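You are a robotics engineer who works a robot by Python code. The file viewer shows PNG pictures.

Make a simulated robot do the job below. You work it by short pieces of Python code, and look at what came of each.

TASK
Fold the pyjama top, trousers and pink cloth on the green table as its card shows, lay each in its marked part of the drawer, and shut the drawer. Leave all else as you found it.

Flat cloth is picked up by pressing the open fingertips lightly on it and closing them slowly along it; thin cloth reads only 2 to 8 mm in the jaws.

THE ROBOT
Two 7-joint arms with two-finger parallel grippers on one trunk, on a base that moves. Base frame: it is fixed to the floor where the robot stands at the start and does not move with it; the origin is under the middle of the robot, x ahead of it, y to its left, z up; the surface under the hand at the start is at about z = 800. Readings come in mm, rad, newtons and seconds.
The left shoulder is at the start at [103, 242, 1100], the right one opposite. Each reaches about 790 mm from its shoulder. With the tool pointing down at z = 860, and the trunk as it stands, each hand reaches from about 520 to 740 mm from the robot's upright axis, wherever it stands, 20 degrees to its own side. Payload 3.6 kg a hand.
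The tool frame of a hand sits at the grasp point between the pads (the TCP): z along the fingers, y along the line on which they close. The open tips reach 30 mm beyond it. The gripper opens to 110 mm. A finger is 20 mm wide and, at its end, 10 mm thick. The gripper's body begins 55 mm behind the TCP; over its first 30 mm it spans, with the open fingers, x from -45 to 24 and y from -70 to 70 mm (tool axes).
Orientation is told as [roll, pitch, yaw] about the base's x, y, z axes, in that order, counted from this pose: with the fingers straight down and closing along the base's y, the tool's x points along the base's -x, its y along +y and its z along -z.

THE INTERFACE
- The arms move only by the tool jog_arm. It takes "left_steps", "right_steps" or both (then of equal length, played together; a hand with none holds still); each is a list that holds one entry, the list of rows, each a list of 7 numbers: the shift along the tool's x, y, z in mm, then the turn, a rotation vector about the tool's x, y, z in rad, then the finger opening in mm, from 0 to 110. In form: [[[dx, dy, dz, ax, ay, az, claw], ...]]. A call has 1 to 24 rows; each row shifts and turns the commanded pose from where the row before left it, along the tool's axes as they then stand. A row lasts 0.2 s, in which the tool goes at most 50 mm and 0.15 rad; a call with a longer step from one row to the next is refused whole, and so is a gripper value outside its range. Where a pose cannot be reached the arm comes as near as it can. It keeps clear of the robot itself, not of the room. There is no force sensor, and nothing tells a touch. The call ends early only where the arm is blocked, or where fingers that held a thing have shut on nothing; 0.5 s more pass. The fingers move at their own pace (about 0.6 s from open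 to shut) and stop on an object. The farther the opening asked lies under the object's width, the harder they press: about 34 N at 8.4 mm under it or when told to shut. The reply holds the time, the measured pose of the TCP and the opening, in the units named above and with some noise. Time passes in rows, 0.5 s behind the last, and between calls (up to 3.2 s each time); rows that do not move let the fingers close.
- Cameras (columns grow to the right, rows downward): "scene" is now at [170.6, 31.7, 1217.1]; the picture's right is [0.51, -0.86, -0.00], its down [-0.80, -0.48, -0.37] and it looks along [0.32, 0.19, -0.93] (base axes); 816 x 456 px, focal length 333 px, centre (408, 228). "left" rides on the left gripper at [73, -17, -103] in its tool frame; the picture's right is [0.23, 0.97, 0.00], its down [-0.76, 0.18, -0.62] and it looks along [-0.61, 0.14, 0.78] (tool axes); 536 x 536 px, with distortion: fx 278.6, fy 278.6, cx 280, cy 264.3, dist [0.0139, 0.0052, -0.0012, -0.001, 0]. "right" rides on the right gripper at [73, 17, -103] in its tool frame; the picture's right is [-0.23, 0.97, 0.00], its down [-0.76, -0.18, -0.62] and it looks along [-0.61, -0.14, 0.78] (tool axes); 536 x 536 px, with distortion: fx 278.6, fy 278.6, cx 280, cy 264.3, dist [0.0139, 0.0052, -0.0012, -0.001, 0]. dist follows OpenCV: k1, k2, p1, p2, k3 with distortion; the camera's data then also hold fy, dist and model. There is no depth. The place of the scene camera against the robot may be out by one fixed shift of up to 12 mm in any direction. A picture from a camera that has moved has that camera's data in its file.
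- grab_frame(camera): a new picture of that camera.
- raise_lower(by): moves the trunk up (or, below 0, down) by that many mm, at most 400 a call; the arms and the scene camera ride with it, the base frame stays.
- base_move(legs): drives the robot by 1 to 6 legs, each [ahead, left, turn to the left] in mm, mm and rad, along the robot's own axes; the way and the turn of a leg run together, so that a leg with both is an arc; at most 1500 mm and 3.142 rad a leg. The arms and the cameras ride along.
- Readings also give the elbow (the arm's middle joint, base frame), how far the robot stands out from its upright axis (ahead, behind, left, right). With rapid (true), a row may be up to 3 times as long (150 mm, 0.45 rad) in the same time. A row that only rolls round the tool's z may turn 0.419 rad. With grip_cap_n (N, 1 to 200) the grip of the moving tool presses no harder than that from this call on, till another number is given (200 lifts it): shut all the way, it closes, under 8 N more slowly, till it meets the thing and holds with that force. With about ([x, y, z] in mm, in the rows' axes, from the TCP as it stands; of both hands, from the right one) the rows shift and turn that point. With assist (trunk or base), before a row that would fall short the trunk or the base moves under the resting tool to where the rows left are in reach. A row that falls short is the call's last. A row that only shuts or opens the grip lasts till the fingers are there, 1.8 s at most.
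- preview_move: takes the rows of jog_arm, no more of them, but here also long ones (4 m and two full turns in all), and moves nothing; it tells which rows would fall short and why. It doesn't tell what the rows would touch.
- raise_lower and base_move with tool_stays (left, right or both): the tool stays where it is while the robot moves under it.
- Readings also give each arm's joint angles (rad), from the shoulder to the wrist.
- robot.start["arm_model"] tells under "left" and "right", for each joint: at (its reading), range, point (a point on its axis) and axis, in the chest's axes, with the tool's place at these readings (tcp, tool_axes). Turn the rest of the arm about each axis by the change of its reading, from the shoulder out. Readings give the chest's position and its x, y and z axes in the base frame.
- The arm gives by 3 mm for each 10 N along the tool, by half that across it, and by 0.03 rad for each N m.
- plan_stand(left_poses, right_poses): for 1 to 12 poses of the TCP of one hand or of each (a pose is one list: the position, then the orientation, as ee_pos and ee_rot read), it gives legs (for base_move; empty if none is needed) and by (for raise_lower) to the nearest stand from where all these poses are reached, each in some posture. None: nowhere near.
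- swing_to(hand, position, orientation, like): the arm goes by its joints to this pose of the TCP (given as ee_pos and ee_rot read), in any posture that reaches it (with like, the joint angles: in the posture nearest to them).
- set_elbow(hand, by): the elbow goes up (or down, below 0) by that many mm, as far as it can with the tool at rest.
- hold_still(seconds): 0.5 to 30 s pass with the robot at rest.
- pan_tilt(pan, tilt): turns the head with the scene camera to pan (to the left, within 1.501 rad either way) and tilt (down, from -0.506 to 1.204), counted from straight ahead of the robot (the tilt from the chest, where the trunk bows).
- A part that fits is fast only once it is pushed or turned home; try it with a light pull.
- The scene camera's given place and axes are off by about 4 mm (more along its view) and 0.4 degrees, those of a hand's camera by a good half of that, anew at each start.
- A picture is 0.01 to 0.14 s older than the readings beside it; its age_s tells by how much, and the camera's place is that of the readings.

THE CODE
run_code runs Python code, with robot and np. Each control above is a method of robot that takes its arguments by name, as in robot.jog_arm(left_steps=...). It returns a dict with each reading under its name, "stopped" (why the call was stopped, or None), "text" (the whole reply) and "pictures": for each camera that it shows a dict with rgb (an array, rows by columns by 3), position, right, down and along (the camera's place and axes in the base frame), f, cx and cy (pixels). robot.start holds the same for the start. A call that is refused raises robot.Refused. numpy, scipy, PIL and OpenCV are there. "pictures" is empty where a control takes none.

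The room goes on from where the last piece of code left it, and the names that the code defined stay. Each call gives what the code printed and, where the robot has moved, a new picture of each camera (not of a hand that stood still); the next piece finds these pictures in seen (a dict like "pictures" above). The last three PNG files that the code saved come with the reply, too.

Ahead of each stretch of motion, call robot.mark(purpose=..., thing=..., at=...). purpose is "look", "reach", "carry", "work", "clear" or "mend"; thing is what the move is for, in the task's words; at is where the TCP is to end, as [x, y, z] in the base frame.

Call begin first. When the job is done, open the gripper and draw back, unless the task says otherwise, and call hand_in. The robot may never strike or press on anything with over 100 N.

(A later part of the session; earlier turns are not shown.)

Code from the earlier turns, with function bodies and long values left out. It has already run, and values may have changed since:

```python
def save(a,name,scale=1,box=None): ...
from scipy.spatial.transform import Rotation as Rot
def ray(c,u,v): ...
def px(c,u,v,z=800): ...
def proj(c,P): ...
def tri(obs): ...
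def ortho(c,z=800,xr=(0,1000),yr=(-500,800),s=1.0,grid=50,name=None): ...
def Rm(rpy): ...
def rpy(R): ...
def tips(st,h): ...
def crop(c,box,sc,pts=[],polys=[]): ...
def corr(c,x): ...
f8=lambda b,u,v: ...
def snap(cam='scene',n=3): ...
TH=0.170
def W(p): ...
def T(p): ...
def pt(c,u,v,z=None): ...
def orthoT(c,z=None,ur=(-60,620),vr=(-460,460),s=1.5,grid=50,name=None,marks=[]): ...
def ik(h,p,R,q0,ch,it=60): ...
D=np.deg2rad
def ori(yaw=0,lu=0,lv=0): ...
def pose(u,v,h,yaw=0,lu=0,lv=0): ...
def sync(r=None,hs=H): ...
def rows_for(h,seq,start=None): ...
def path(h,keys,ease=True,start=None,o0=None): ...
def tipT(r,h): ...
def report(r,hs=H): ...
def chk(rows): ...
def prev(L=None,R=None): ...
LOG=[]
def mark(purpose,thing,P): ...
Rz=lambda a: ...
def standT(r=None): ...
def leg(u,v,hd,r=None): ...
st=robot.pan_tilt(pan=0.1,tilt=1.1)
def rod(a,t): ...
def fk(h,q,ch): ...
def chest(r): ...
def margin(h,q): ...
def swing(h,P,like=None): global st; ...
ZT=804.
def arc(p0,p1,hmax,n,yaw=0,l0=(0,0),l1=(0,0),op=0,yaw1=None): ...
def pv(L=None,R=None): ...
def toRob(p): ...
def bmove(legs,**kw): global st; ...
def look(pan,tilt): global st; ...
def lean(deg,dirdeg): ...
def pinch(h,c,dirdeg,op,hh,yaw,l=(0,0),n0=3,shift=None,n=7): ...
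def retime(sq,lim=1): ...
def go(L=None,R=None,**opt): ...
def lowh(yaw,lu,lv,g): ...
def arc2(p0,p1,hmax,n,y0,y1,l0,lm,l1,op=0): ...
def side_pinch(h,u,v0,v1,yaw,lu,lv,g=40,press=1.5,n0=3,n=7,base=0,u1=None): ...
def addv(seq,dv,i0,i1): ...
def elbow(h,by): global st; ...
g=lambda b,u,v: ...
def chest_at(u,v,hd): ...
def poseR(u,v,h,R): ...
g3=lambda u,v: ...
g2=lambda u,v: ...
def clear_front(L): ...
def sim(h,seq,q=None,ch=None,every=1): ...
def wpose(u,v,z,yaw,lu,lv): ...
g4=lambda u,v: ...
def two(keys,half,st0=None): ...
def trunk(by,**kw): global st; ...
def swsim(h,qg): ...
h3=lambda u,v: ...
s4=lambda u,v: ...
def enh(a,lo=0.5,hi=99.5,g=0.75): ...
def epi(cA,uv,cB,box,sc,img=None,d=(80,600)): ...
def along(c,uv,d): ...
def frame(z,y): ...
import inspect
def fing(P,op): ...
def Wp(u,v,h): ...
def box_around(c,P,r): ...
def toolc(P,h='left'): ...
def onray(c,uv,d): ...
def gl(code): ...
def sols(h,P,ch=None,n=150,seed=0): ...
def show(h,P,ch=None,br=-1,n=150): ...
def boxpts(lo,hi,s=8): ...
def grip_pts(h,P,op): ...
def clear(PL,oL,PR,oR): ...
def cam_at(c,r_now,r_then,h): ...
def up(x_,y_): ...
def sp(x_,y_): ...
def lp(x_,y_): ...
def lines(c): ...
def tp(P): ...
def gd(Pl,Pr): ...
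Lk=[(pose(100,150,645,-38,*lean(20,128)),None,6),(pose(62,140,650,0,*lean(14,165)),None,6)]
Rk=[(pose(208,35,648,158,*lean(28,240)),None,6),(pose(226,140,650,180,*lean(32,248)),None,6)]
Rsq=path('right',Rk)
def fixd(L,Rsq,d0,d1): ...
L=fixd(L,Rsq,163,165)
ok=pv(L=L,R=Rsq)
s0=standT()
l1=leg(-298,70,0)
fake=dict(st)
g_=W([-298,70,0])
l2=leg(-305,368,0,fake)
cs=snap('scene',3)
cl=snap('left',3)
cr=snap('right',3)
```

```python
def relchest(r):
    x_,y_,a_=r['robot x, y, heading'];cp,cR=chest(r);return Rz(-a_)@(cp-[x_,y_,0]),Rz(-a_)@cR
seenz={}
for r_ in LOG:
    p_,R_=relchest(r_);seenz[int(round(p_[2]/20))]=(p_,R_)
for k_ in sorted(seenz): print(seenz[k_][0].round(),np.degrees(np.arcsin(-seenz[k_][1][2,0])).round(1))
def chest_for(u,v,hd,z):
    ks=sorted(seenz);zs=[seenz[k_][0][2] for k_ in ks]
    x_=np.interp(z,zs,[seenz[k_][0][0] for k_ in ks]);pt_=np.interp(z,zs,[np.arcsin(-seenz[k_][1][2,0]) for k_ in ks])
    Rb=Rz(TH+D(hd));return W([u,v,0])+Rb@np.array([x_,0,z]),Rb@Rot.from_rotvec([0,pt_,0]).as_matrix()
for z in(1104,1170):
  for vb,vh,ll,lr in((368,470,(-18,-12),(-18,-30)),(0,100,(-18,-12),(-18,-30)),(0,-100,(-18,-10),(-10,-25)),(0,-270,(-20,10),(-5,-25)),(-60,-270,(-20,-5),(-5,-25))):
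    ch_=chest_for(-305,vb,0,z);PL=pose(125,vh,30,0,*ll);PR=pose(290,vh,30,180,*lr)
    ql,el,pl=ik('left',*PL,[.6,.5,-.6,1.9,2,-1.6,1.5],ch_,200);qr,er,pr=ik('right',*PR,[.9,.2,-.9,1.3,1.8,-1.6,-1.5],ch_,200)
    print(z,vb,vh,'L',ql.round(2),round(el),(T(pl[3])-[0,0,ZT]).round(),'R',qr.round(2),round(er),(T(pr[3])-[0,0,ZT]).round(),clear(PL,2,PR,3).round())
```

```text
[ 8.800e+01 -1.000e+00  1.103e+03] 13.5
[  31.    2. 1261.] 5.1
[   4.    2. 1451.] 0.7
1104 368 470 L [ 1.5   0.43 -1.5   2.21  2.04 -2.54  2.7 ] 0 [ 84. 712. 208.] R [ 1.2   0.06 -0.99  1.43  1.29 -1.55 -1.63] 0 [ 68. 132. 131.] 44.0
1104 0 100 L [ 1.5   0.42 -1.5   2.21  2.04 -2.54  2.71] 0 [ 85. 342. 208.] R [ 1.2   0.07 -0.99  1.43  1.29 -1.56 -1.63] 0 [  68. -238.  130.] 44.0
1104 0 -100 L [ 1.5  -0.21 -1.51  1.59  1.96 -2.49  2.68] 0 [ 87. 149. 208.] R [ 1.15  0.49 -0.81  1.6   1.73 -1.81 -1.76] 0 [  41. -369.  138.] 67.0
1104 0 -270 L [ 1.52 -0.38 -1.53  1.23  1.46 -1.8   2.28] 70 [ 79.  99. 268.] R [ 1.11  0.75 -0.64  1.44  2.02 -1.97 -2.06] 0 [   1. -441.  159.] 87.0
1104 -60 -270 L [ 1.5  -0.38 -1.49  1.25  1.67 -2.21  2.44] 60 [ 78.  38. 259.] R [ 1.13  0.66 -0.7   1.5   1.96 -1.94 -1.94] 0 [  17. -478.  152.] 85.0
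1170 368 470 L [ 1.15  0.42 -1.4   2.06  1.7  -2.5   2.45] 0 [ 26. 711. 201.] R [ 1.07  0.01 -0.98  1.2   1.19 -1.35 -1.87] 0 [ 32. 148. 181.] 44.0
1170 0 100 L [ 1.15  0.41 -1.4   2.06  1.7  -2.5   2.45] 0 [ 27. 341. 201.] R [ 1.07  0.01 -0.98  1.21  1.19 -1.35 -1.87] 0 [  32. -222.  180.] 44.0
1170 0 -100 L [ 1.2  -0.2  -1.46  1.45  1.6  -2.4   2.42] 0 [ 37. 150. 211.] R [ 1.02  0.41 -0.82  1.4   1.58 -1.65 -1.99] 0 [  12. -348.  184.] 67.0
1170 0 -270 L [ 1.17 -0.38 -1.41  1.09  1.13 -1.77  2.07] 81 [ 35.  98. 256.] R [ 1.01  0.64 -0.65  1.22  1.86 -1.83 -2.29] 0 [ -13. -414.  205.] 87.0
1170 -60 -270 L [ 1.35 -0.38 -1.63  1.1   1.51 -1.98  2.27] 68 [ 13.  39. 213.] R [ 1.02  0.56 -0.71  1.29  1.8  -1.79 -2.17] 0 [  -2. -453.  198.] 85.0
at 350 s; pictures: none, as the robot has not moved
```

```python
sync()
Lk=[(pose(55,505,320,0,-18,-6),None,10)];Rk=[(pose(216,505,320,180,-20,-30),None,10)]
L=path('left',Lk);Rsq=path('right',Rk);L=fixd(L,Rsq,165,165)
sim('left',L,every=3);sim('right',Rsq,every=3);print(tp(L[-1][0]))
ok=pv(L=L,R=Rsq);print(ok,[clear(L[i][0],2,Rsq[i][0],4).round() for i in range(len(Rsq))])
if ok:
    mark('carry','trousers',W([216,505,ZT+70]));go(L=L,R=Rsq)
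    trunk(-280)
    look(-0.05,1.0)
```

```text
0 [ 2.2   0.76 -1.56  2.2   2.58 -1.92  2.08] 0.0 [ -79.  800. 1594.] [ -29.  518. 1634.]
3 [ 1.97  0.74 -1.65  2.35  2.21 -1.82  2.18] 0.0 [ -47.  795. 1545.] [ -25.  506. 1534.]
6 [ 1.73  0.68 -1.79  2.36  1.83 -1.79  2.27] 0.0 [ -21.  779. 1484.] [ -22.  494. 1433.]
9 [ 1.49  0.6  -1.92  2.24  1.5  -1.76  2.3 ] 0.0 [  -9.  760. 1415.] [ -18.  483. 1332.]
0 [ 1.57 -0.08 -0.99  1.21  1.9  -1.88 -1.33] 0.0 [  27.  172. 1464.] [ 142.  397. 1606.]
3 [ 1.35 -0.03 -1.05  1.34  1.64 -1.72 -1.41] 0.0 [  24.  158. 1393.] [ 142.  397. 1505.]
6 [ 1.15 -0.01 -1.11  1.33  1.39 -1.51 -1.55] 0.0 [   7.  152. 1332.] [ 143.  397. 1404.]
9 [ 0.99 -0.02 -1.17  1.2   1.16 -1.25 -1.73] 0.0 [ -17.  157. 1287.] [ 144.  397. 1302.]
[ 49.62348411 505.24870889 319.95573476]
True [np.float64(51.0), np.float64(50.0), np.float64(49.0), np.float64(47.0), np.float64(46.0), np.float64(45.0), np.float64(43.0), np.float64(42.0), np.float64(41.0), np.float64(39.0)]
left tip [ 49.2 507.  319.6] open 1.9 err [-0.4  1.8 -0.3] [-0.003  0.001  0.003] q [ 1.5   0.6  -1.94  2.24  1.49 -1.74  2.31] elb [  -8.  761. 1419.]
right tip [216.2 505.6 320. ] open 3.3 err [0.2 0.7 0. ] [-0.005  0.002  0.002] q [ 1.   -0.02 -1.18  1.2   1.18 -1.24 -1.72] elb [ -16.  157. 1290.]
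["left joints allow a turn about the tool's z of: [5.236, -0.698]", "right joints allow a turn about the tool's z of: [2.967, -1.396]"]
left tip [ 49.1 507.   39.8] open 1.9 err [0. 0. 0.] [0. 0. 0.] q [ 1.67  0.56 -2.01  2.42  1.49 -1.84  2.54] elb [  50.  752. 1139.]
right tip [216.3 505.8  41.3] open 3.3 err [0. 0. 0.] [0. 0. 0.] q [ 1.13  0.07 -1.28  1.47  1.13 -1.32 -1.48] elb [ 35. 131. 999.]
[-247.  367. 1171.] [[ 0.973  0.164 -0.162]
 [-0.166  0.986 -0.   ]
 [ 0.16   0.027  0.987]] [-285.0, 478.0] [570.0, 280.0, 460.0, 300.0]
at 360 s; pictures: scene, right, left
```

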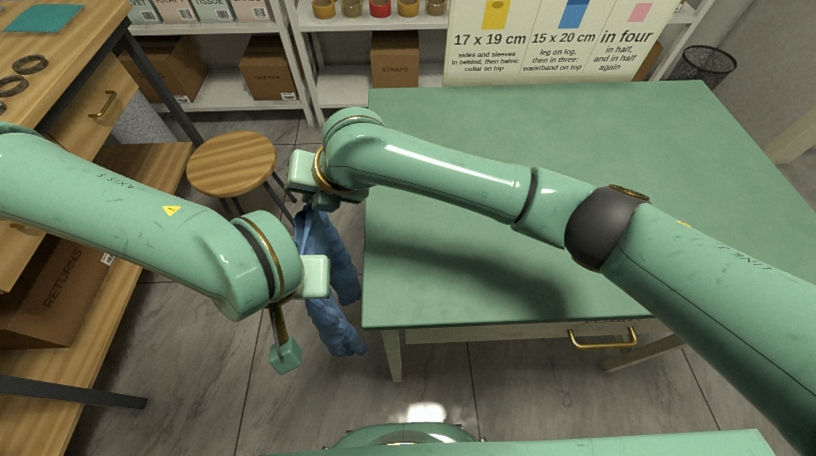

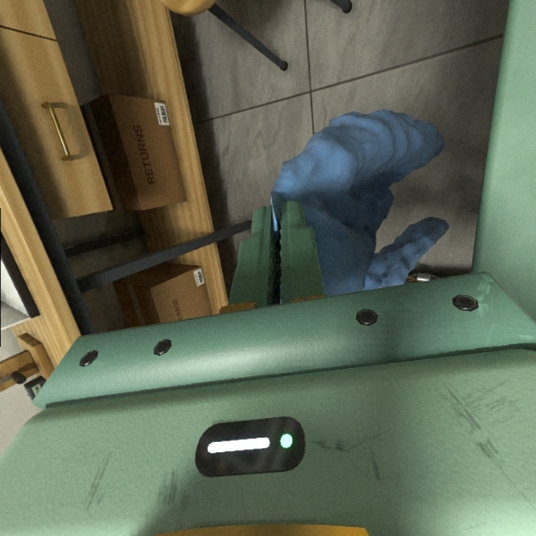

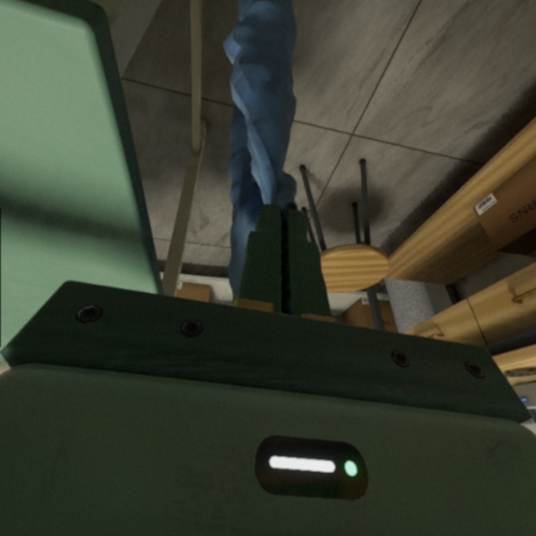

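```python
sync()
Lk=[(pose(118,462,36,0,-18,-10),None,4),(pose(125,400,26,0,-16,-14),None,4),(pose(125,268,20,0,-14,-12),None,7)]
Rk=[(pose(285,462,36,180,-22,-32),None,4),(pose(292,400,26,180,-14,-32),None,4),(pose(292,268,20,180,-6,-30),None,7)]
L=path('left',Lk);Rsq=path('right',Rk);L=fixd(L,Rsq,165,167)
sim('left',L,every=3);sim('right',Rsq,every=3);print(tp(L[-1][0]))
ok=pv(L=L,R=Rsq);print(ok,[clear(L[i][0],2,Rsq[i][0],4).round() for i in range(len(Rsq))])
if ok:
    mark('work','trousers',Rk[-1][0]);go(L=L,R=Rsq)
    cs=snap('scene',4);save(enh(crop(cs,(280,80,560,400),3)),'s.png')
```

```text
0 [ 1.67  0.53 -1.98  2.32  1.53 -1.81  2.47] 0.0 [  55.  742. 1140.] [   6.  471. 1051.]
3 [ 1.68  0.38 -1.94  2.08  1.62 -1.81  2.38] 0.0 [  72.  697. 1141.] [  50.  424. 1046.]
6 [ 1.66  0.19 -1.93  1.89  1.72 -1.84  2.38] 0.0 [  83.  639. 1136.] [  63.  368. 1037.]
9 [ 1.64  0.02 -1.91  1.71  1.78 -1.85  2.36] 0.0 [  83.  587. 1128.] [  69.  314. 1034.]
12 [ 1.59 -0.14 -1.87  1.5   1.81 -1.86  2.31] 0.0 [  74.  537. 1117.] [  72.  261. 1032.]
0 [ 1.15  0.07 -1.26  1.4   1.15 -1.26 -1.58] 0.0 [  37.  129. 1002.] [ 167.  388. 1020.]
3 [ 1.16  0.13 -1.21  1.3   1.2  -1.14 -1.78] 0.3 [  39.  112. 1006.] [ 207.  348. 1011.]
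6 [ 1.17  0.21 -1.17  1.26  1.42 -1.19 -1.93] 0.0 [  40.   87. 1011.] [ 234.  302. 1010.]
9 [ 1.17  0.3  -1.14  1.26  1.58 -1.26 -2.02] 0.4 [  36.   56. 1015.] [ 250.  251. 1011.]
12 [ 1.17  0.4  -1.11  1.25  1.72 -1.35 -2.11] 0.0 [  29.   26. 1020.] [ 262.  197. 1012.]
[126.68910512 267.9388606   20.02217581]
True [np.float64(39.0), np.float64(37.0), np.float64(36.0), np.float64(35.0), np.float64(39.0), np.float64(44.0), np.float64(49.0), np.float64(53.0), np.float64(56.0), np.float64(58.0), np.float64(60.0), np.float64(62.0), np.float64(65.0), np.float64(67.0), np.float64(69.0)]
left tip [126.1 267.5  19.7] open 1.9 err [-0.6 -0.6 -0.4] [ 0.006 -0.002  0.001] q [ 1.58 -0.27 -1.87  1.33  1.84 -1.84  2.26] elb [  61.  498. 1115.]
right tip [291.6 267.5  19.1] open 3.3 err [-0.6 -0.6 -0.9] [ 0.003 -0.006 -0.003] q [ 1.16  0.48 -1.09  1.25  1.81 -1.4  -2.17] elb [  22.    5. 1024.]
["left joints allow a turn about the tool's z of: [5.236, -0.873]", "right joints allow a turn about the tool's z of: [5.76, -0.873]"]
at 365 s; pictures: scene, right, left, s.png
```

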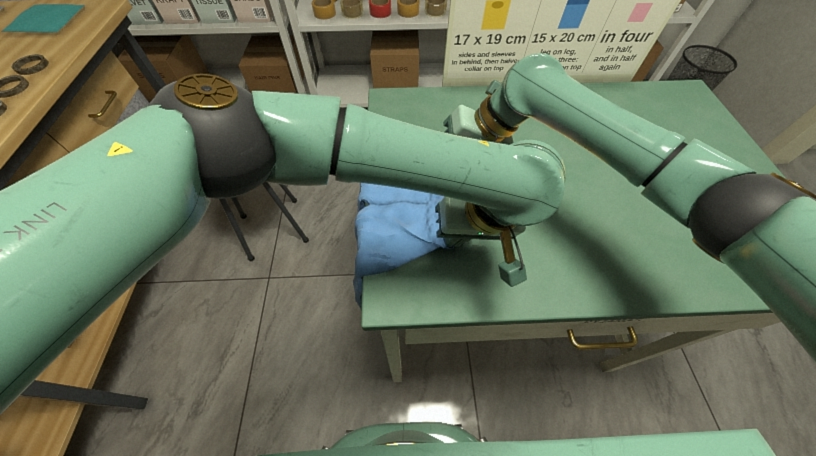

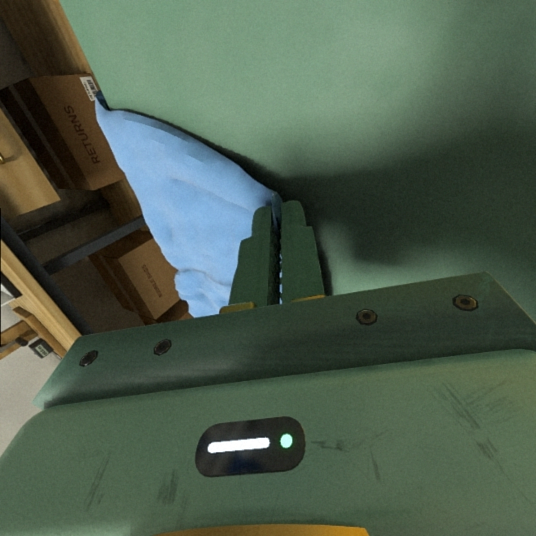

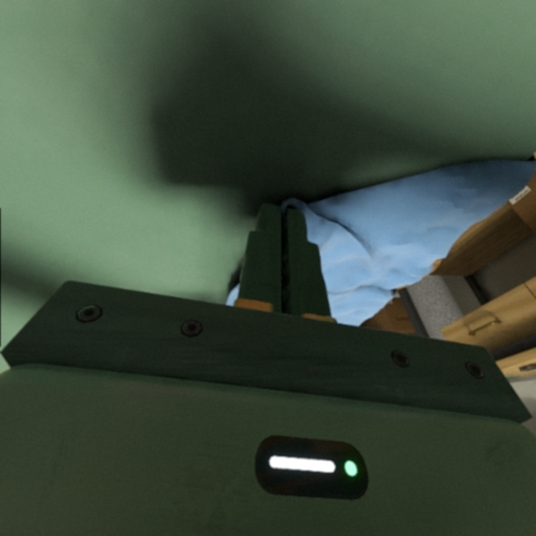

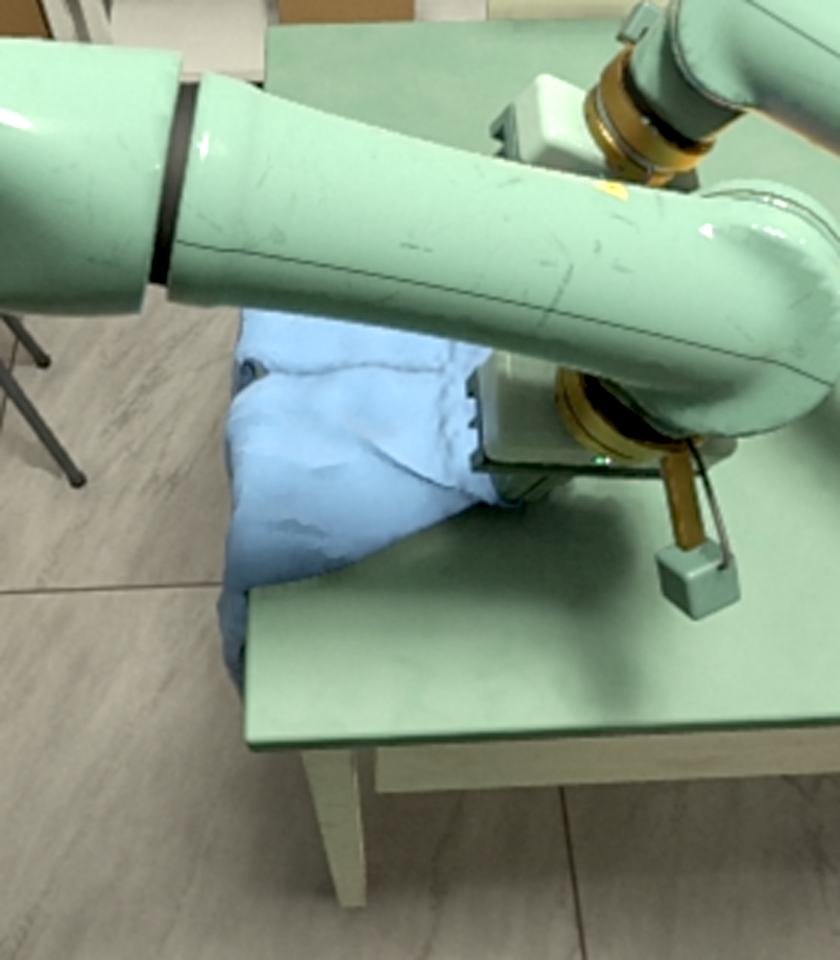

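```python
mark('work','trousers',W([292,-235,ZT+46]))
bmove([leg(-305.5,-135,-0.1)])
look(0.45,1.0)
cs=snap('scene',4);save(cs,'s.png',2)
```

```text
t 368.9 stand [-309.5 -135.8   -0.5] stopped None
['stands out: [680.0, 280.0, 310.0, 440.0]']
left [ 122.9 -237.    19.4]
right [ 289.3 -238.4   19.3]
at 371 s; pictures: scene, right, left, s.png
```

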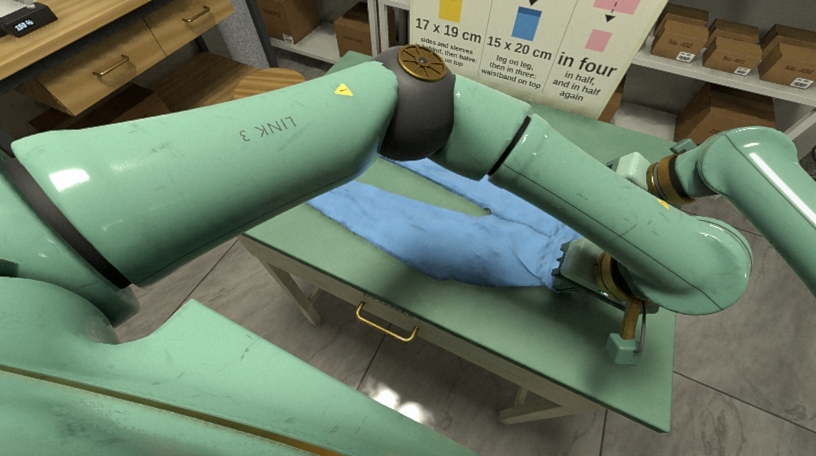

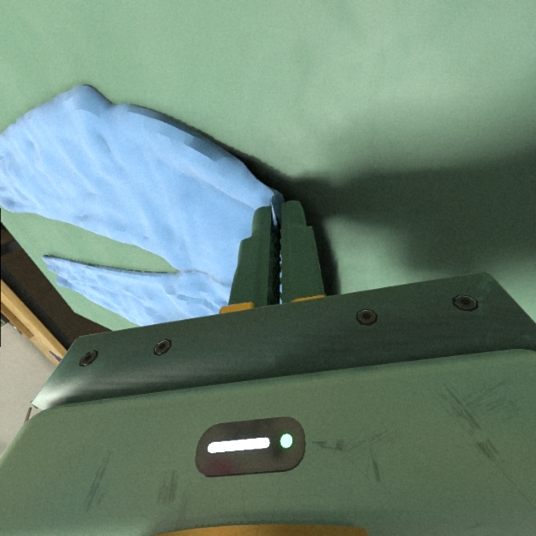

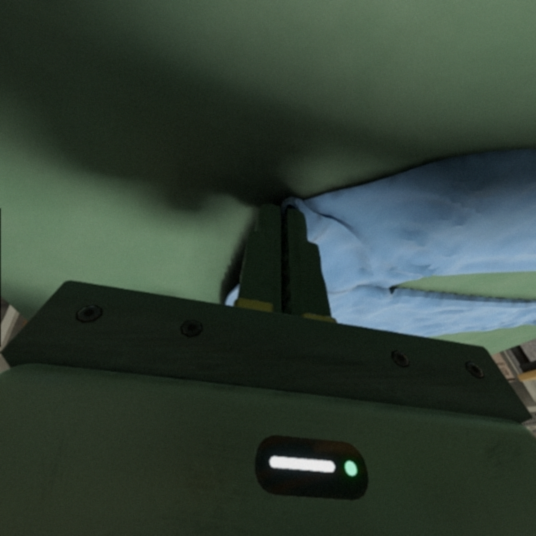

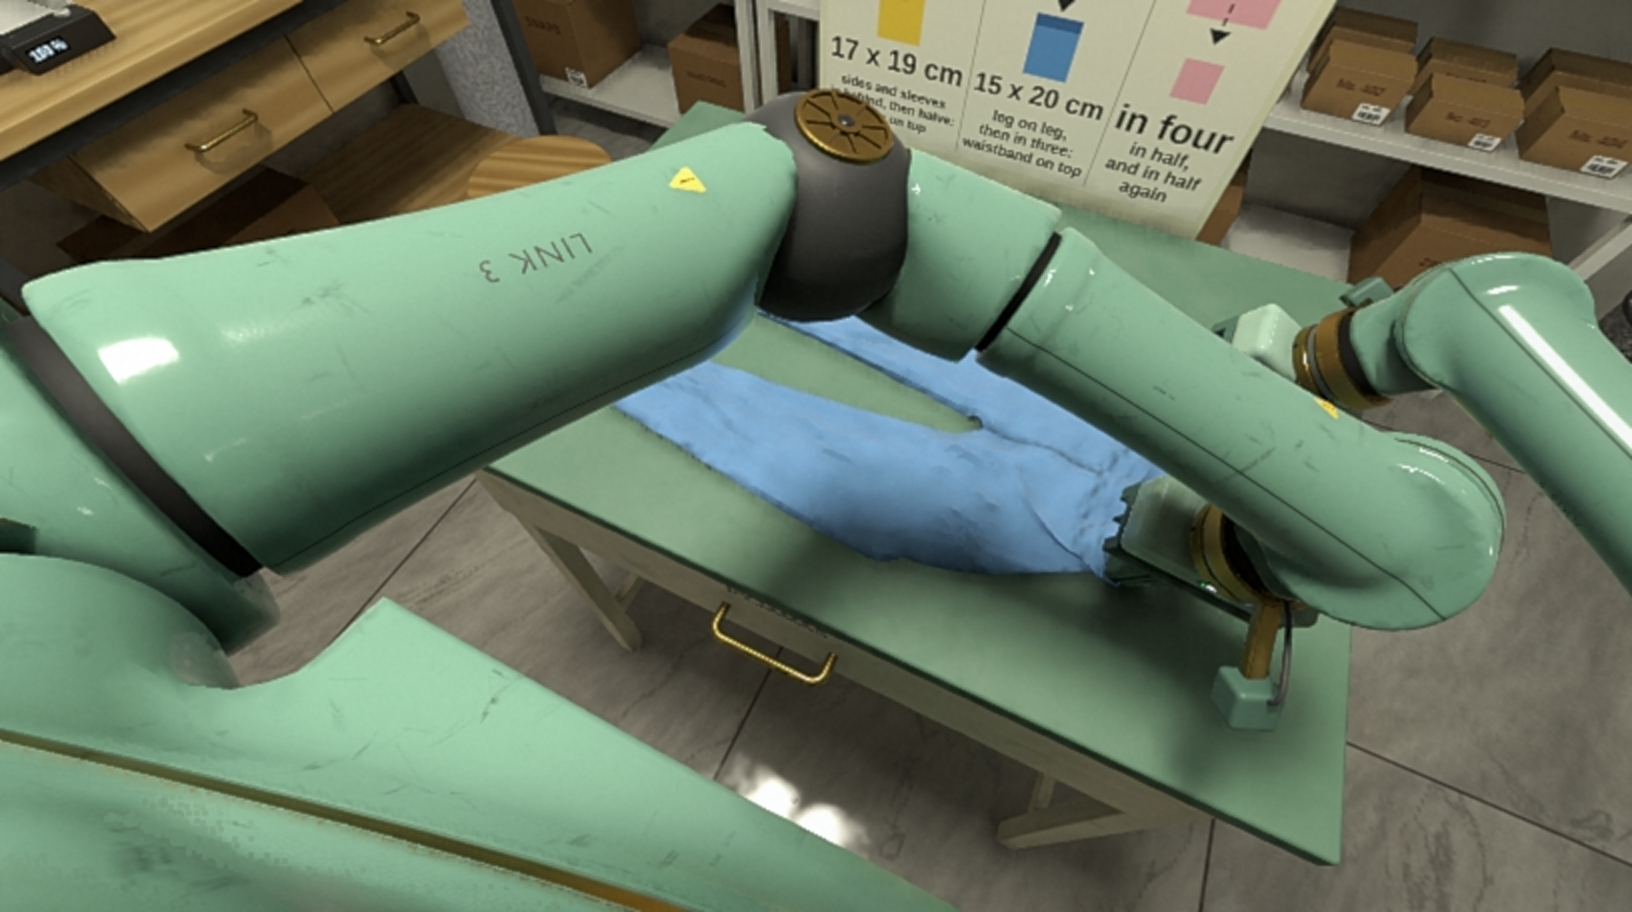

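```python
cl=snap('left',4);cr=snap('right',4)
o1=orthoT(cs,ZT+4,(-20,480),(-420,440),1.4,50,'a.png')
o2=orthoT(cr,ZT+4,(-20,480),(-420,440),1.4,50,'b.png')
o3=orthoT(cl,ZT+4,(-20,480),(-420,440),1.4,50,'c.png')
```

```text
at 371 s; pictures: a.png, b.png, c.png
```

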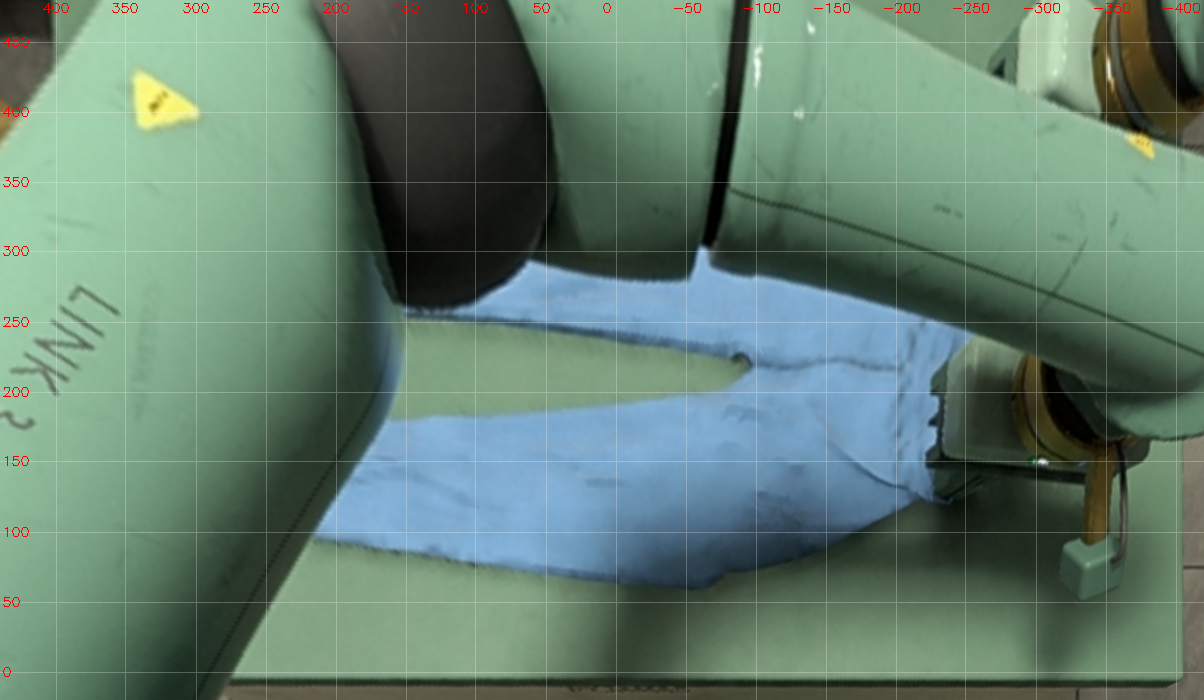

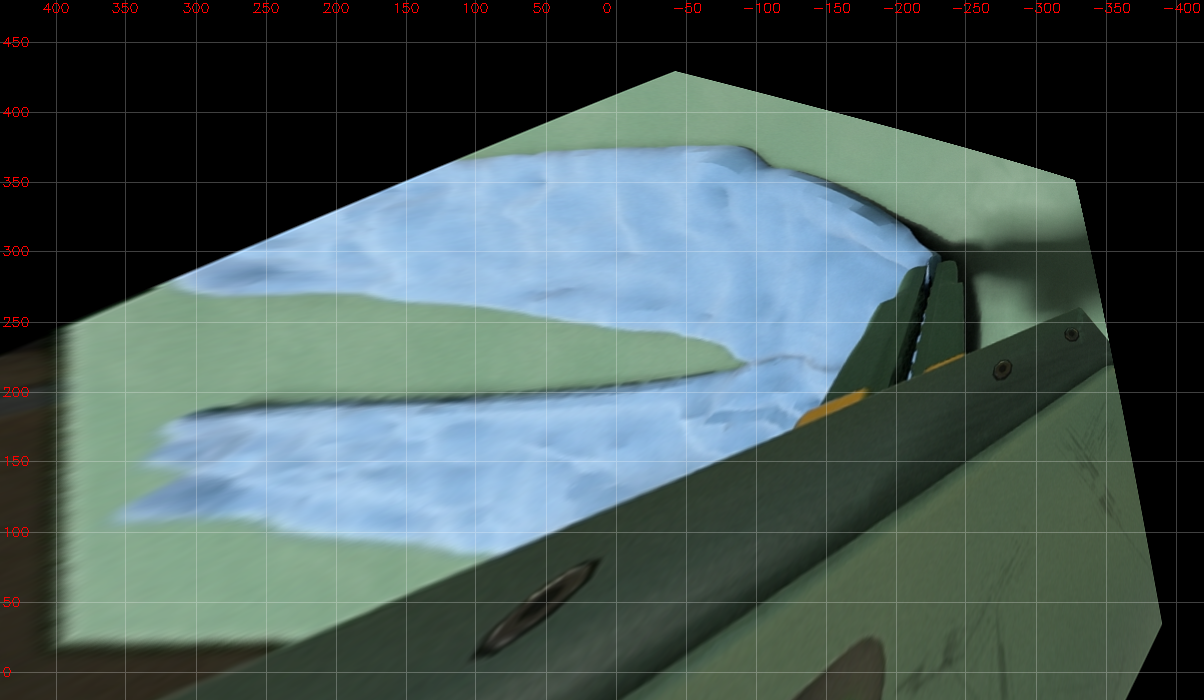

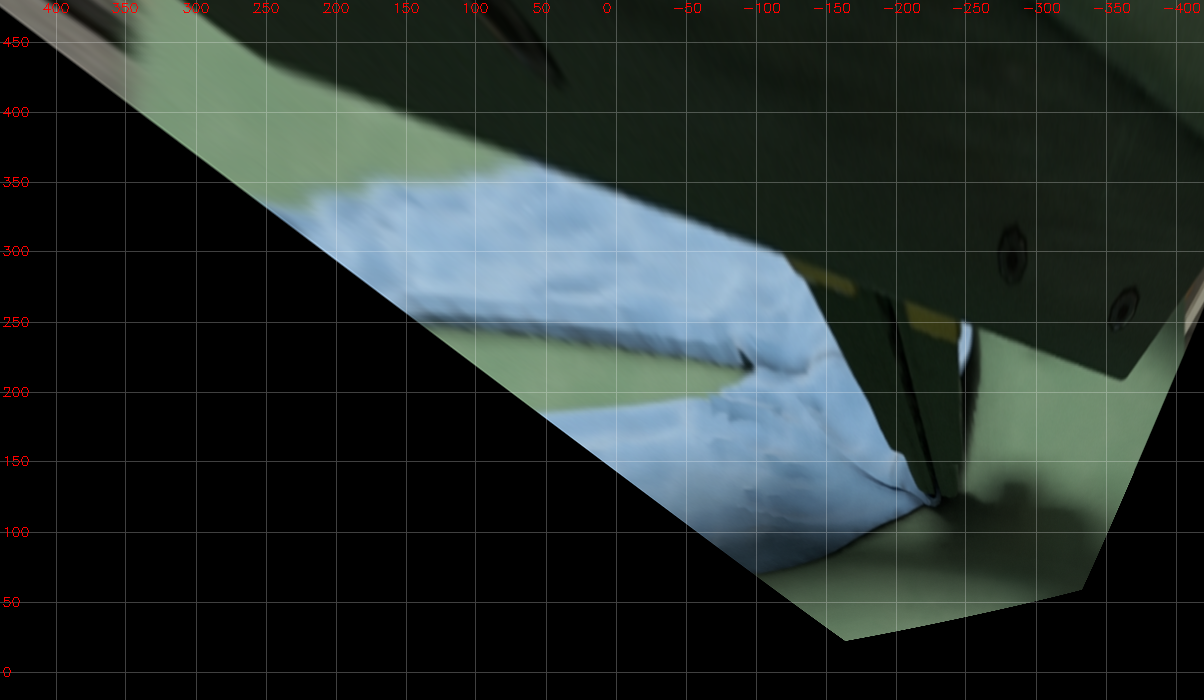

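```python
sync()
Lk=[(pose(126,-252,7,0,-14,-8),None,3),(None,18,2),(pose(126,-286,5,0,-14,4),20,3),(pose(135,-280,50,-8,-14,8),30,2),(pose(215,-110,130,-50,-14,10),40,7),(pose(275,54,140,-90,-10,12),44,6)]
Rk=[(pose(297,-254,9,180,-6,-40),None,3),(None,18,2),(pose(297,-290,8,180,-6,-42),20,3),(pose(297,-305,50,172,-8,-38),30,2),(pose(300,-310,130,130,-10,-25),40,7),(pose(300,-310,140,90,-10,-12),44,6)]
L=path('left',Lk);Rsq=path('right',Rk)
sim('left',L,every=3);sim('right',Rsq,every=3)
ok=pv(L=L,R=Rsq) and pv(L=L[:10],R=Rsq[:10]);print(ok,[clear(L[i][0],L[i][1],Rsq[i][0],Rsq[i][1]).round() for i in range(len(Rsq))])
if ok:
    mark('clear','trousers',Rk[-1][0]);go(L=L,R=Rsq)
    mark('reach','trousers',W([360,-110,ZT+170]))
    bmove([leg(-255,60,0)])
    look(0,1.1)
    cs=snap('scene',4);orthoT(cs,ZT+4,(-20,480),(-420,440),1.6,50,'a.png')
```

```text
0 [ 1.55 -0.27 -1.86  1.31  1.8  -1.82  2.23] 0.2 [  58.   -6. 1108.] [  72. -284. 1027.]
3 [ 1.53 -0.27 -1.85  1.3   1.75 -1.76  2.21] 0.1 [  57.   -4. 1102.] [  73. -282. 1022.]
6 [ 1.51 -0.24 -1.82  1.33  1.63 -1.62  2.16] 0.0 [  59.    3. 1095.] [  73. -277. 1023.]
9 [ 1.58 -0.13 -1.75  1.47  1.62 -1.53  2.01] 0.0 [  73.   35. 1118.] [  82. -250. 1065.]
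12 [ 1.67  0.06 -1.68  1.62  1.7  -1.56  1.63] 0.0 [  84.   94. 1144.] [ 111. -193. 1110.]
15 [ 1.69  0.33 -1.61  1.74  1.77 -1.58  1.15] 0.0 [  77.  179. 1154.] [ 150. -101. 1140.]
18 [ 1.65  0.55 -1.52  1.73  1.83 -1.58  0.58] 0.0 [  55.  241. 1147.] [ 187.  -16. 1150.]
21 [ 1.6   0.7  -1.43  1.63  1.93 -1.62 -0.04] 0.0 [  30.  284. 1140.] [ 225.   70. 1155.]
0 [ 1.14  0.48 -1.05  1.19  1.86 -1.38 -2.28] 0.0 [  13. -500. 1019.] [ 270. -367. 1000.]
3 [ 1.09  0.48 -0.98  1.1   1.97 -1.37 -2.45] 0.0 [   7. -500. 1009.] [ 276. -395.  980.]
6 [ 1.08  0.51 -0.94  1.08  2.02 -1.39 -2.51] 0.3 [   2. -510. 1009.] [ 276. -422.  976.]
9 [ 1.14  0.62 -0.97  1.22  2.03 -1.43 -2.25] 0.0 [  -3. -540. 1032.] [ 268. -440. 1025.]
12 [ 1.26  0.67 -1.06  1.35  1.99 -1.46 -1.76] 0.0 [   3. -553. 1062.] [ 262. -425. 1081.]
15 [ 1.38  0.68 -1.15  1.39  1.99 -1.53 -1.32] 0.0 [  14. -554. 1091.] [ 262. -408. 1122.]
18 [ 1.48  0.67 -1.25  1.42  1.96 -1.57 -0.88] 0.0 [  21. -550. 1111.] [ 259. -388. 1141.]
21 [ 1.56  0.63 -1.35  1.42  1.96 -1.63 -0.44] 0.0 [  32. -540. 1129.] [ 260. -364. 1154.]
True [np.float64(72.0), np.float64(74.0), np.float64(75.0), np.float64(75.0), np.float64(75.0), np.float64(75.0), np.float64(76.0), np.float64(76.0), np.float64(79.0), np.float64(80.0), np.float64(83.0), np.float64(87.0), np.float64(93.0), np.float64(104.0), np.float64(119.0), np.float64(139.0), np.float64(160.0), np.float64(182.0), np.float64(206.0), np.float64(230.0), np.float64(255.0), np.float64(279.0), np.float64(302.0)]
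left tip [274.5  54.3 140.5] open 44.0 err [-0.5  0.3  0.5] [-0.001 -0.001  0.003] q [ 1.56  0.74 -1.35  1.58  1.96 -1.67 -0.23] elb [  22.  293. 1131.]
right tip [ 299.9 -310.7  139.7] open 44.4 err [-0.1 -0.7 -0.3] [ 0.003  0.001 -0.003] q [ 1.57  0.61 -1.36  1.41  1.96 -1.67 -0.3 ] elb [  34. -534. 1132.]
["left joints allow a turn about the tool's z of: [2.967, -3.316]", "right joints allow a turn about the tool's z of: [3.84, -2.793]"]
t 387.2 stand [-250.5   60.6    0. ] stopped None
['stands out: [650.0, 300.0, 500.0, 470.0]']
left [328.  256.1 139.3]
right [ 356.5 -108.3  140. ]
at 388 s; pictures: scene, right, left, a.png
```

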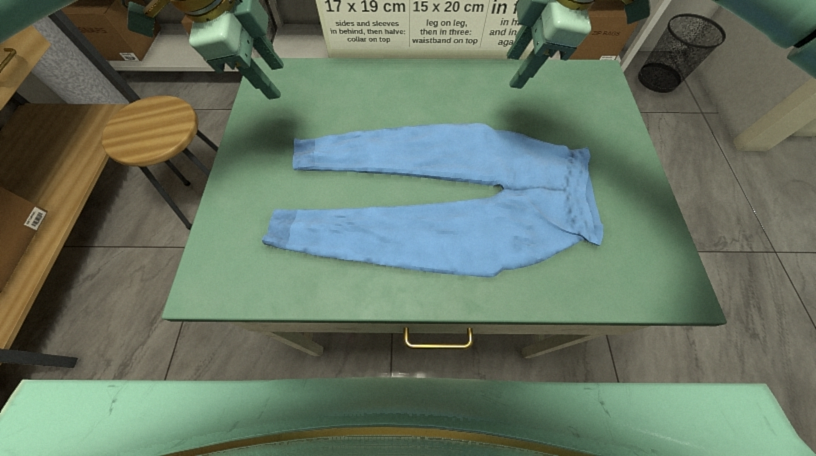

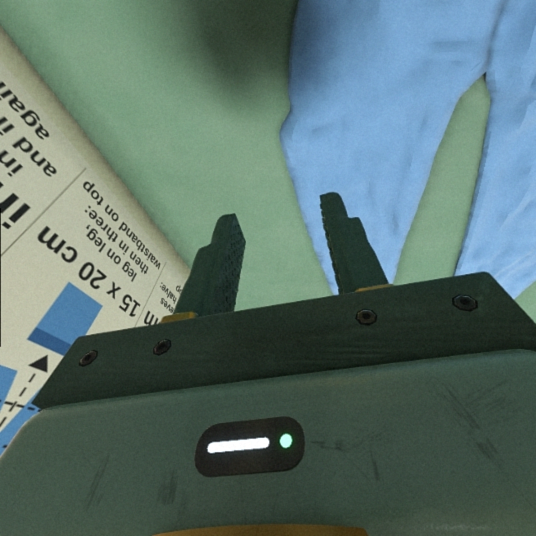

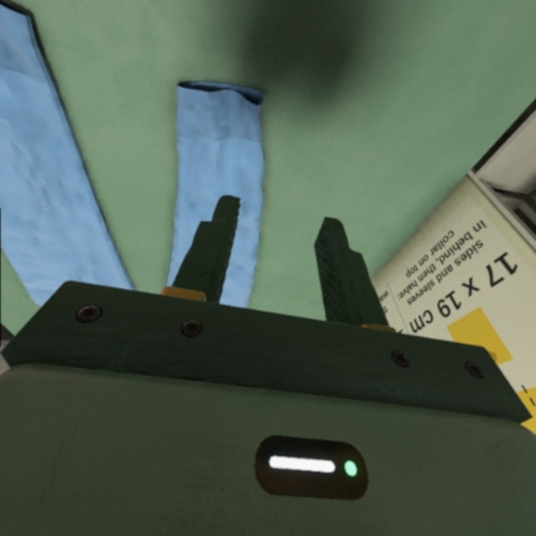

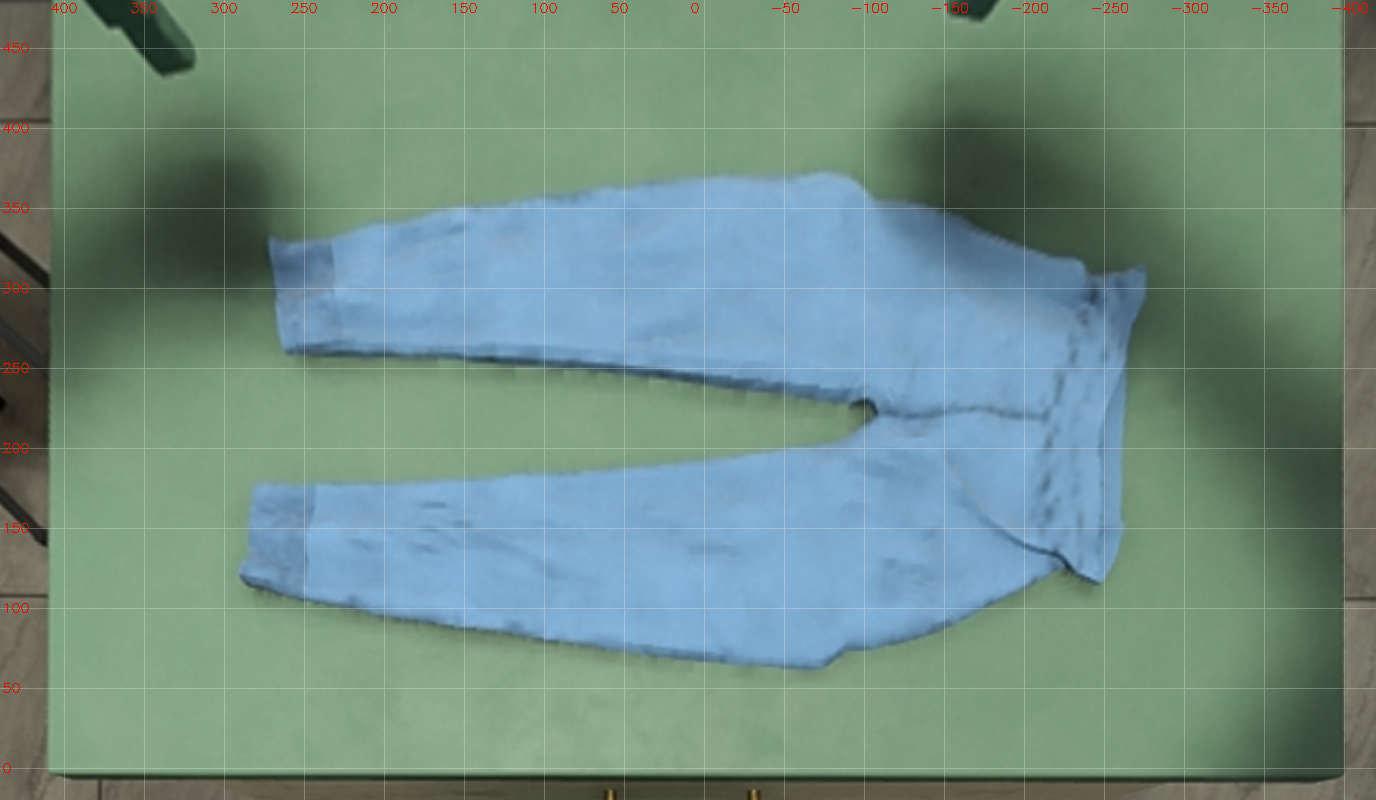

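```python
cl=snap('left',4);cr=snap('right',4)
o2=orthoT(cr,ZT+5,(40,420),(-320,60),2,50)
o3=orthoT(cl,ZT+5,(40,420),(20,340),2,50)
save(np.hstack([o3,o2]),'b.png')
```

```text
at 388 s; pictures: b.png
```

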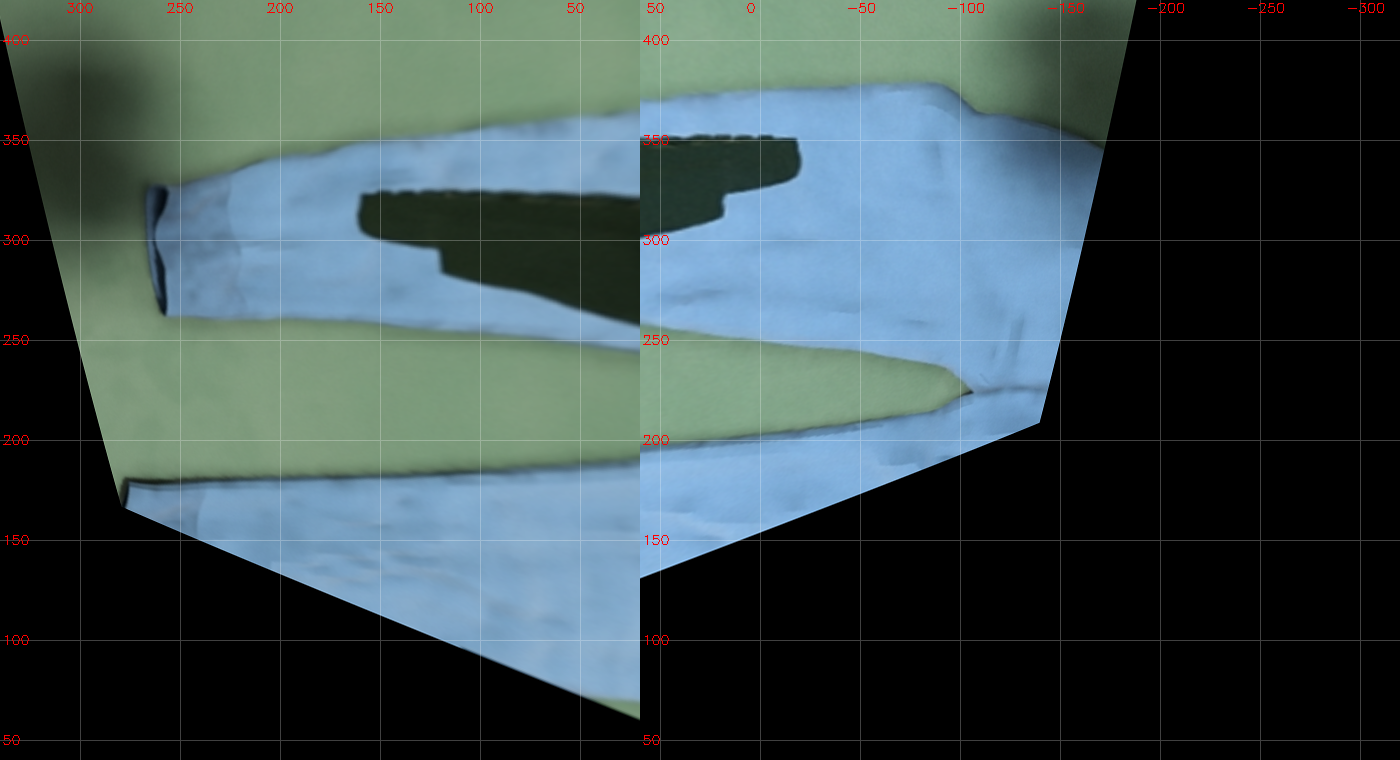

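```python
sync()
cL=(346+5-17,176);cR=(352+5-17,-150)
a1=path('left',[(pose(cL[0],cL[1],30,-90,0,5),34,5)]);a2=path('right',[(pose(cR[0],cR[1],30,90,0,-5),34,5)])
def pinch2(h,start,c,dirdeg,op,hh,yaw,l=(0,0),n0=3,shift=None,n=6):
    d=np.array([np.cos(D(dirdeg)),np.sin(D(dirdeg))]);sh=(op/2-6) if shift is None else shift;e_=np.array(c)+d*sh
    a_=path(h,[(pose(c[0],c[1],hh,yaw,*l),op,n0)],start=start,o0=op)
    return a_+path(h,[(pose(e_[0],e_[1],hh,yaw,*l),0,n),(None,0,1)],ease=False,start=a_[-1][0],o0=op),e_
b1,eL=pinch2('left',a1[-1][0],cL,180,34,0,-90,(0,5));b2,eR=pinch2('right',a2[-1][0],cR,180,34,0,90,(0,-5))
print(eL,eR)
def flipkeys(e0,u1,dv,hs,yaw,sg):
    fs=(0.06,0.25,0.55,0.82,1.0);lus=(-3,-12,-24,-34,-38);ns=(2,3,3,3,3)
    return [(pose(e0[0]+(u1-e0[0])*f_,e0[1]+dv*min(1,0.3+f_),h_,yaw,lu_,sg*(5+10*f_)),0,n_) for f_,h_,lu_,n_ in zip(fs,hs,lus,ns)]
fl=path('left',flipkeys(eL,120,17,(26,56,58,42,16),-90,1),start=b1[-1][0],o0=0)
fr=path('right',flipkeys(eR,116,8,(36,84,102,70,17),90,-1),start=b2[-1][0],o0=0)
sim('left',a1+b1+fl,every=4);sim('right',a2+b2+fr,every=4)
ok=pv(L=a1+b1+fl,R=a2+b2+fr);print(ok)
if ok:
    mark('reach','trousers',b2[-1][0]);go(L=a1+b1,R=a2+b2)
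```

```text
[323. 176.] [ 329. -150.]
0 [ 1.53  0.67 -1.38  1.52  1.94 -1.68 -0.22] 0.0 [  84.  474. 1123.] [ 298.  280. 1136.]
4 [ 1.45  0.35 -1.47  1.16  1.9  -1.69 -0.25] 0.0 [ 117.  384. 1089.] [ 334.  195. 1053.]
8 [ 1.4   0.33 -1.47  1.12  1.84 -1.63 -0.3 ] 0.0 [ 114.  378. 1073.] [ 332.  195. 1023.]
12 [ 1.4   0.35 -1.48  1.17  1.84 -1.63 -0.27] 0.0 [ 112.  385. 1073.] [ 325.  195. 1023.]
16 [ 1.43  0.46 -1.48  1.38  1.82 -1.63 -0.16] 0.0 [ 105.  415. 1085.] [ 299.  204. 1049.]
20 [ 1.42  0.69 -1.51  1.93  1.53 -1.54  0.15] 0.0 [  72.  481. 1091.] [ 193.  219. 1070.]
24 [ 1.23  0.87 -1.58  2.38  0.99 -1.56  0.49] 0.0 [  22.  523. 1062.] [  61.  237. 1038.]
28 [ 1.    0.91 -1.7   2.48  0.51 -1.57  0.63] 0.1 [ -18.  533. 1024.] [-14. 246. 986.]
0 [ 1.54  0.6  -1.37  1.38  1.95 -1.68 -0.32] 0.0 [  93. -334. 1124.] [ 323. -158. 1136.]
4 [ 1.44  0.55 -1.43  1.2   1.93 -1.69 -0.43] 0.0 [  94. -317. 1091.] [ 340. -169. 1053.]
8 [ 1.38  0.53 -1.44  1.16  1.87 -1.63 -0.47] 0.0 [  92. -312. 1076.] [ 338. -169. 1023.]
12 [ 1.38  0.55 -1.44  1.21  1.87 -1.62 -0.45] 0.0 [  89. -319. 1076.] [ 331. -169. 1023.]
16 [ 1.43  0.65 -1.44  1.42  1.87 -1.64 -0.32] 0.0 [  78. -346. 1093.] [ 305. -169. 1059.]
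20 [ 1.44  0.93 -1.42  1.98  1.66 -1.54 -0.05] 0.0 [  27. -412. 1113.] [ 196. -177. 1105.]
24 [ 1.23  1.17 -1.45  2.47  1.09 -1.39  0.23] 0.2 [ -45. -455. 1101.] [  60. -187. 1073.]
28 [ 0.95  1.22 -1.65  2.49  0.37 -1.21  0.44] 7.8 [ -84. -463. 1074.] [ -14. -197.  983.]
right hand would fall short: row 14, 15 (row 14: joint 4 at its end (1 is at the shoulder); short by 22.0 mm and 0.035 rad; the last pose is in reach with the trunk moved by 50.0 mm; with assist the robot looks for a place from which the rows are in reach)
False
at 388 s; pictures: scene
```

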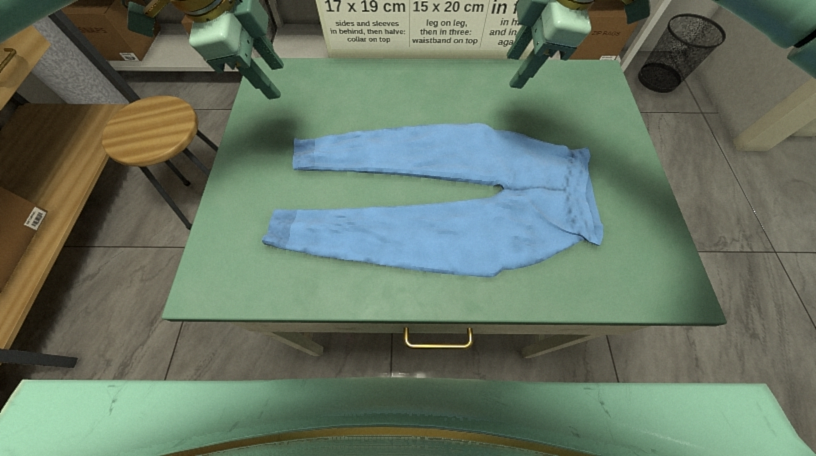

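```python
mark('reach','trousers',W([329,-150,ZT+30]))
bmove([leg(-283,50,0)])
a1=path('left',[(pose(cL[0],cL[1],30,-90,-2,5),34,5)]);a2=path('right',[(pose(cR[0],cR[1],30,90,-2,-5),34,5)])
b1,eL=pinch2('left',a1[-1][0],cL,180,34,0,-90,(-2,5));b2,eR=pinch2('right',a2[-1][0],cR,180,34,0,90,(-2,-5))
def flipkeys(e0,u1,dv,hs,yaw,sg):
    fs=(0.06,0.25,0.55,0.82,1.0);lus=(-4,-12,-22,-28,-30);ns=(2,3,3,3,3)
    return [(pose(e0[0]+(u1-e0[0])*f_,e0[1]+dv*min(1,0.3+f_),h_,yaw,lu_,sg*(5+8*f_)),0,n_) for f_,h_,lu_,n_ in zip(fs,hs,lus,ns)]
fl=path('left',flipkeys(eL,120,17,(26,56,58,42,16),-90,1),start=b1[-1][0],o0=0)
fr=path('right',flipkeys(eR,116,8,(36,84,102,70,17),90,-1),start=b2[-1][0],o0=0)
sim('left',a1+b1+fl,every=7);sim('right',a2+b2+fr,every=7)
ok=pv(L=a1+b1+fl,R=a2+b2+fr);print(ok)
if ok:
    go(L=a1+b1,R=a2+b2)
```

```text
t 389.9 stand [-2.837e+02  5.090e+01  2.000e-01] stopped None
['stands out: [650.0, 320.0, 500.0, 470.0]']
left [294.1 245.9 139.7]
right [ 323.7 -118.5  139.6]
0 [ 1.53  0.66 -1.37  1.49  1.93 -1.67 -0.24] 0.0 [  51.  462. 1123.] [ 270.  272. 1136.]
7 [ 1.41  0.26 -1.44  0.92  1.82 -1.6  -0.45] 0.2 [  85.  347. 1075.] [ 326.  195. 1023.]
14 [ 1.4   0.3  -1.45  1.01  1.81 -1.6  -0.39] 0.0 [  82.  359. 1074.] [ 315.  195. 1023.]
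21 [ 1.4   0.72 -1.49  1.92  1.47 -1.51  0.11] 0.0 [  31.  478. 1089.] [ 162.  221. 1067.]
28 [ 1.12  0.91 -1.6   2.37  0.84 -1.48  0.46] 0.0 [ -35.  523. 1046.] [  11.  240. 1005.]
0 [ 1.54  0.59 -1.37  1.35  1.94 -1.67 -0.33] 0.0 [  63. -339. 1124.] [ 295. -166. 1135.]
7 [ 1.4   0.41 -1.41  0.95  1.84 -1.59 -0.58] 0.2 [  74. -289. 1076.] [ 332. -169. 1023.]
14 [ 1.39  0.46 -1.42  1.04  1.84 -1.59 -0.53] 0.0 [  69. -301. 1076.] [ 321. -169. 1023.]
21 [ 1.45  0.9  -1.42  1.99  1.61 -1.53 -0.02] 0.0 [ 1.000e+00 -4.160e+02  1.113e+03] [ 163. -176. 1109.]
28 [ 1.06  1.12 -1.54  2.41  0.8  -1.3   0.29] 0.0 [ -81. -458. 1069.] [   7. -189. 1006.]
True
left tip [324.  175.5   3.3] open 3.0 err [ 0.9 -0.5  3.3] [-0.002 -0.003 -0.   ] q [ 1.4   0.3  -1.43  1.02  1.8  -1.61 -0.39] elb [  82.  360. 1073.]
right tip [ 329.6 -149.7    2.9] open 3.0 err [0.4 0.3 2.9] [ 0.002 -0.005 -0.001] q [ 1.39  0.46 -1.4   1.05  1.83 -1.61 -0.52] elb [  68. -302. 1075.]
["left joints allow a turn about the tool's z of: [2.618, -3.491]", "right joints allow a turn about the tool's z of: [3.665, -2.443]"]
at 393 s; pictures: scene, right, left
```

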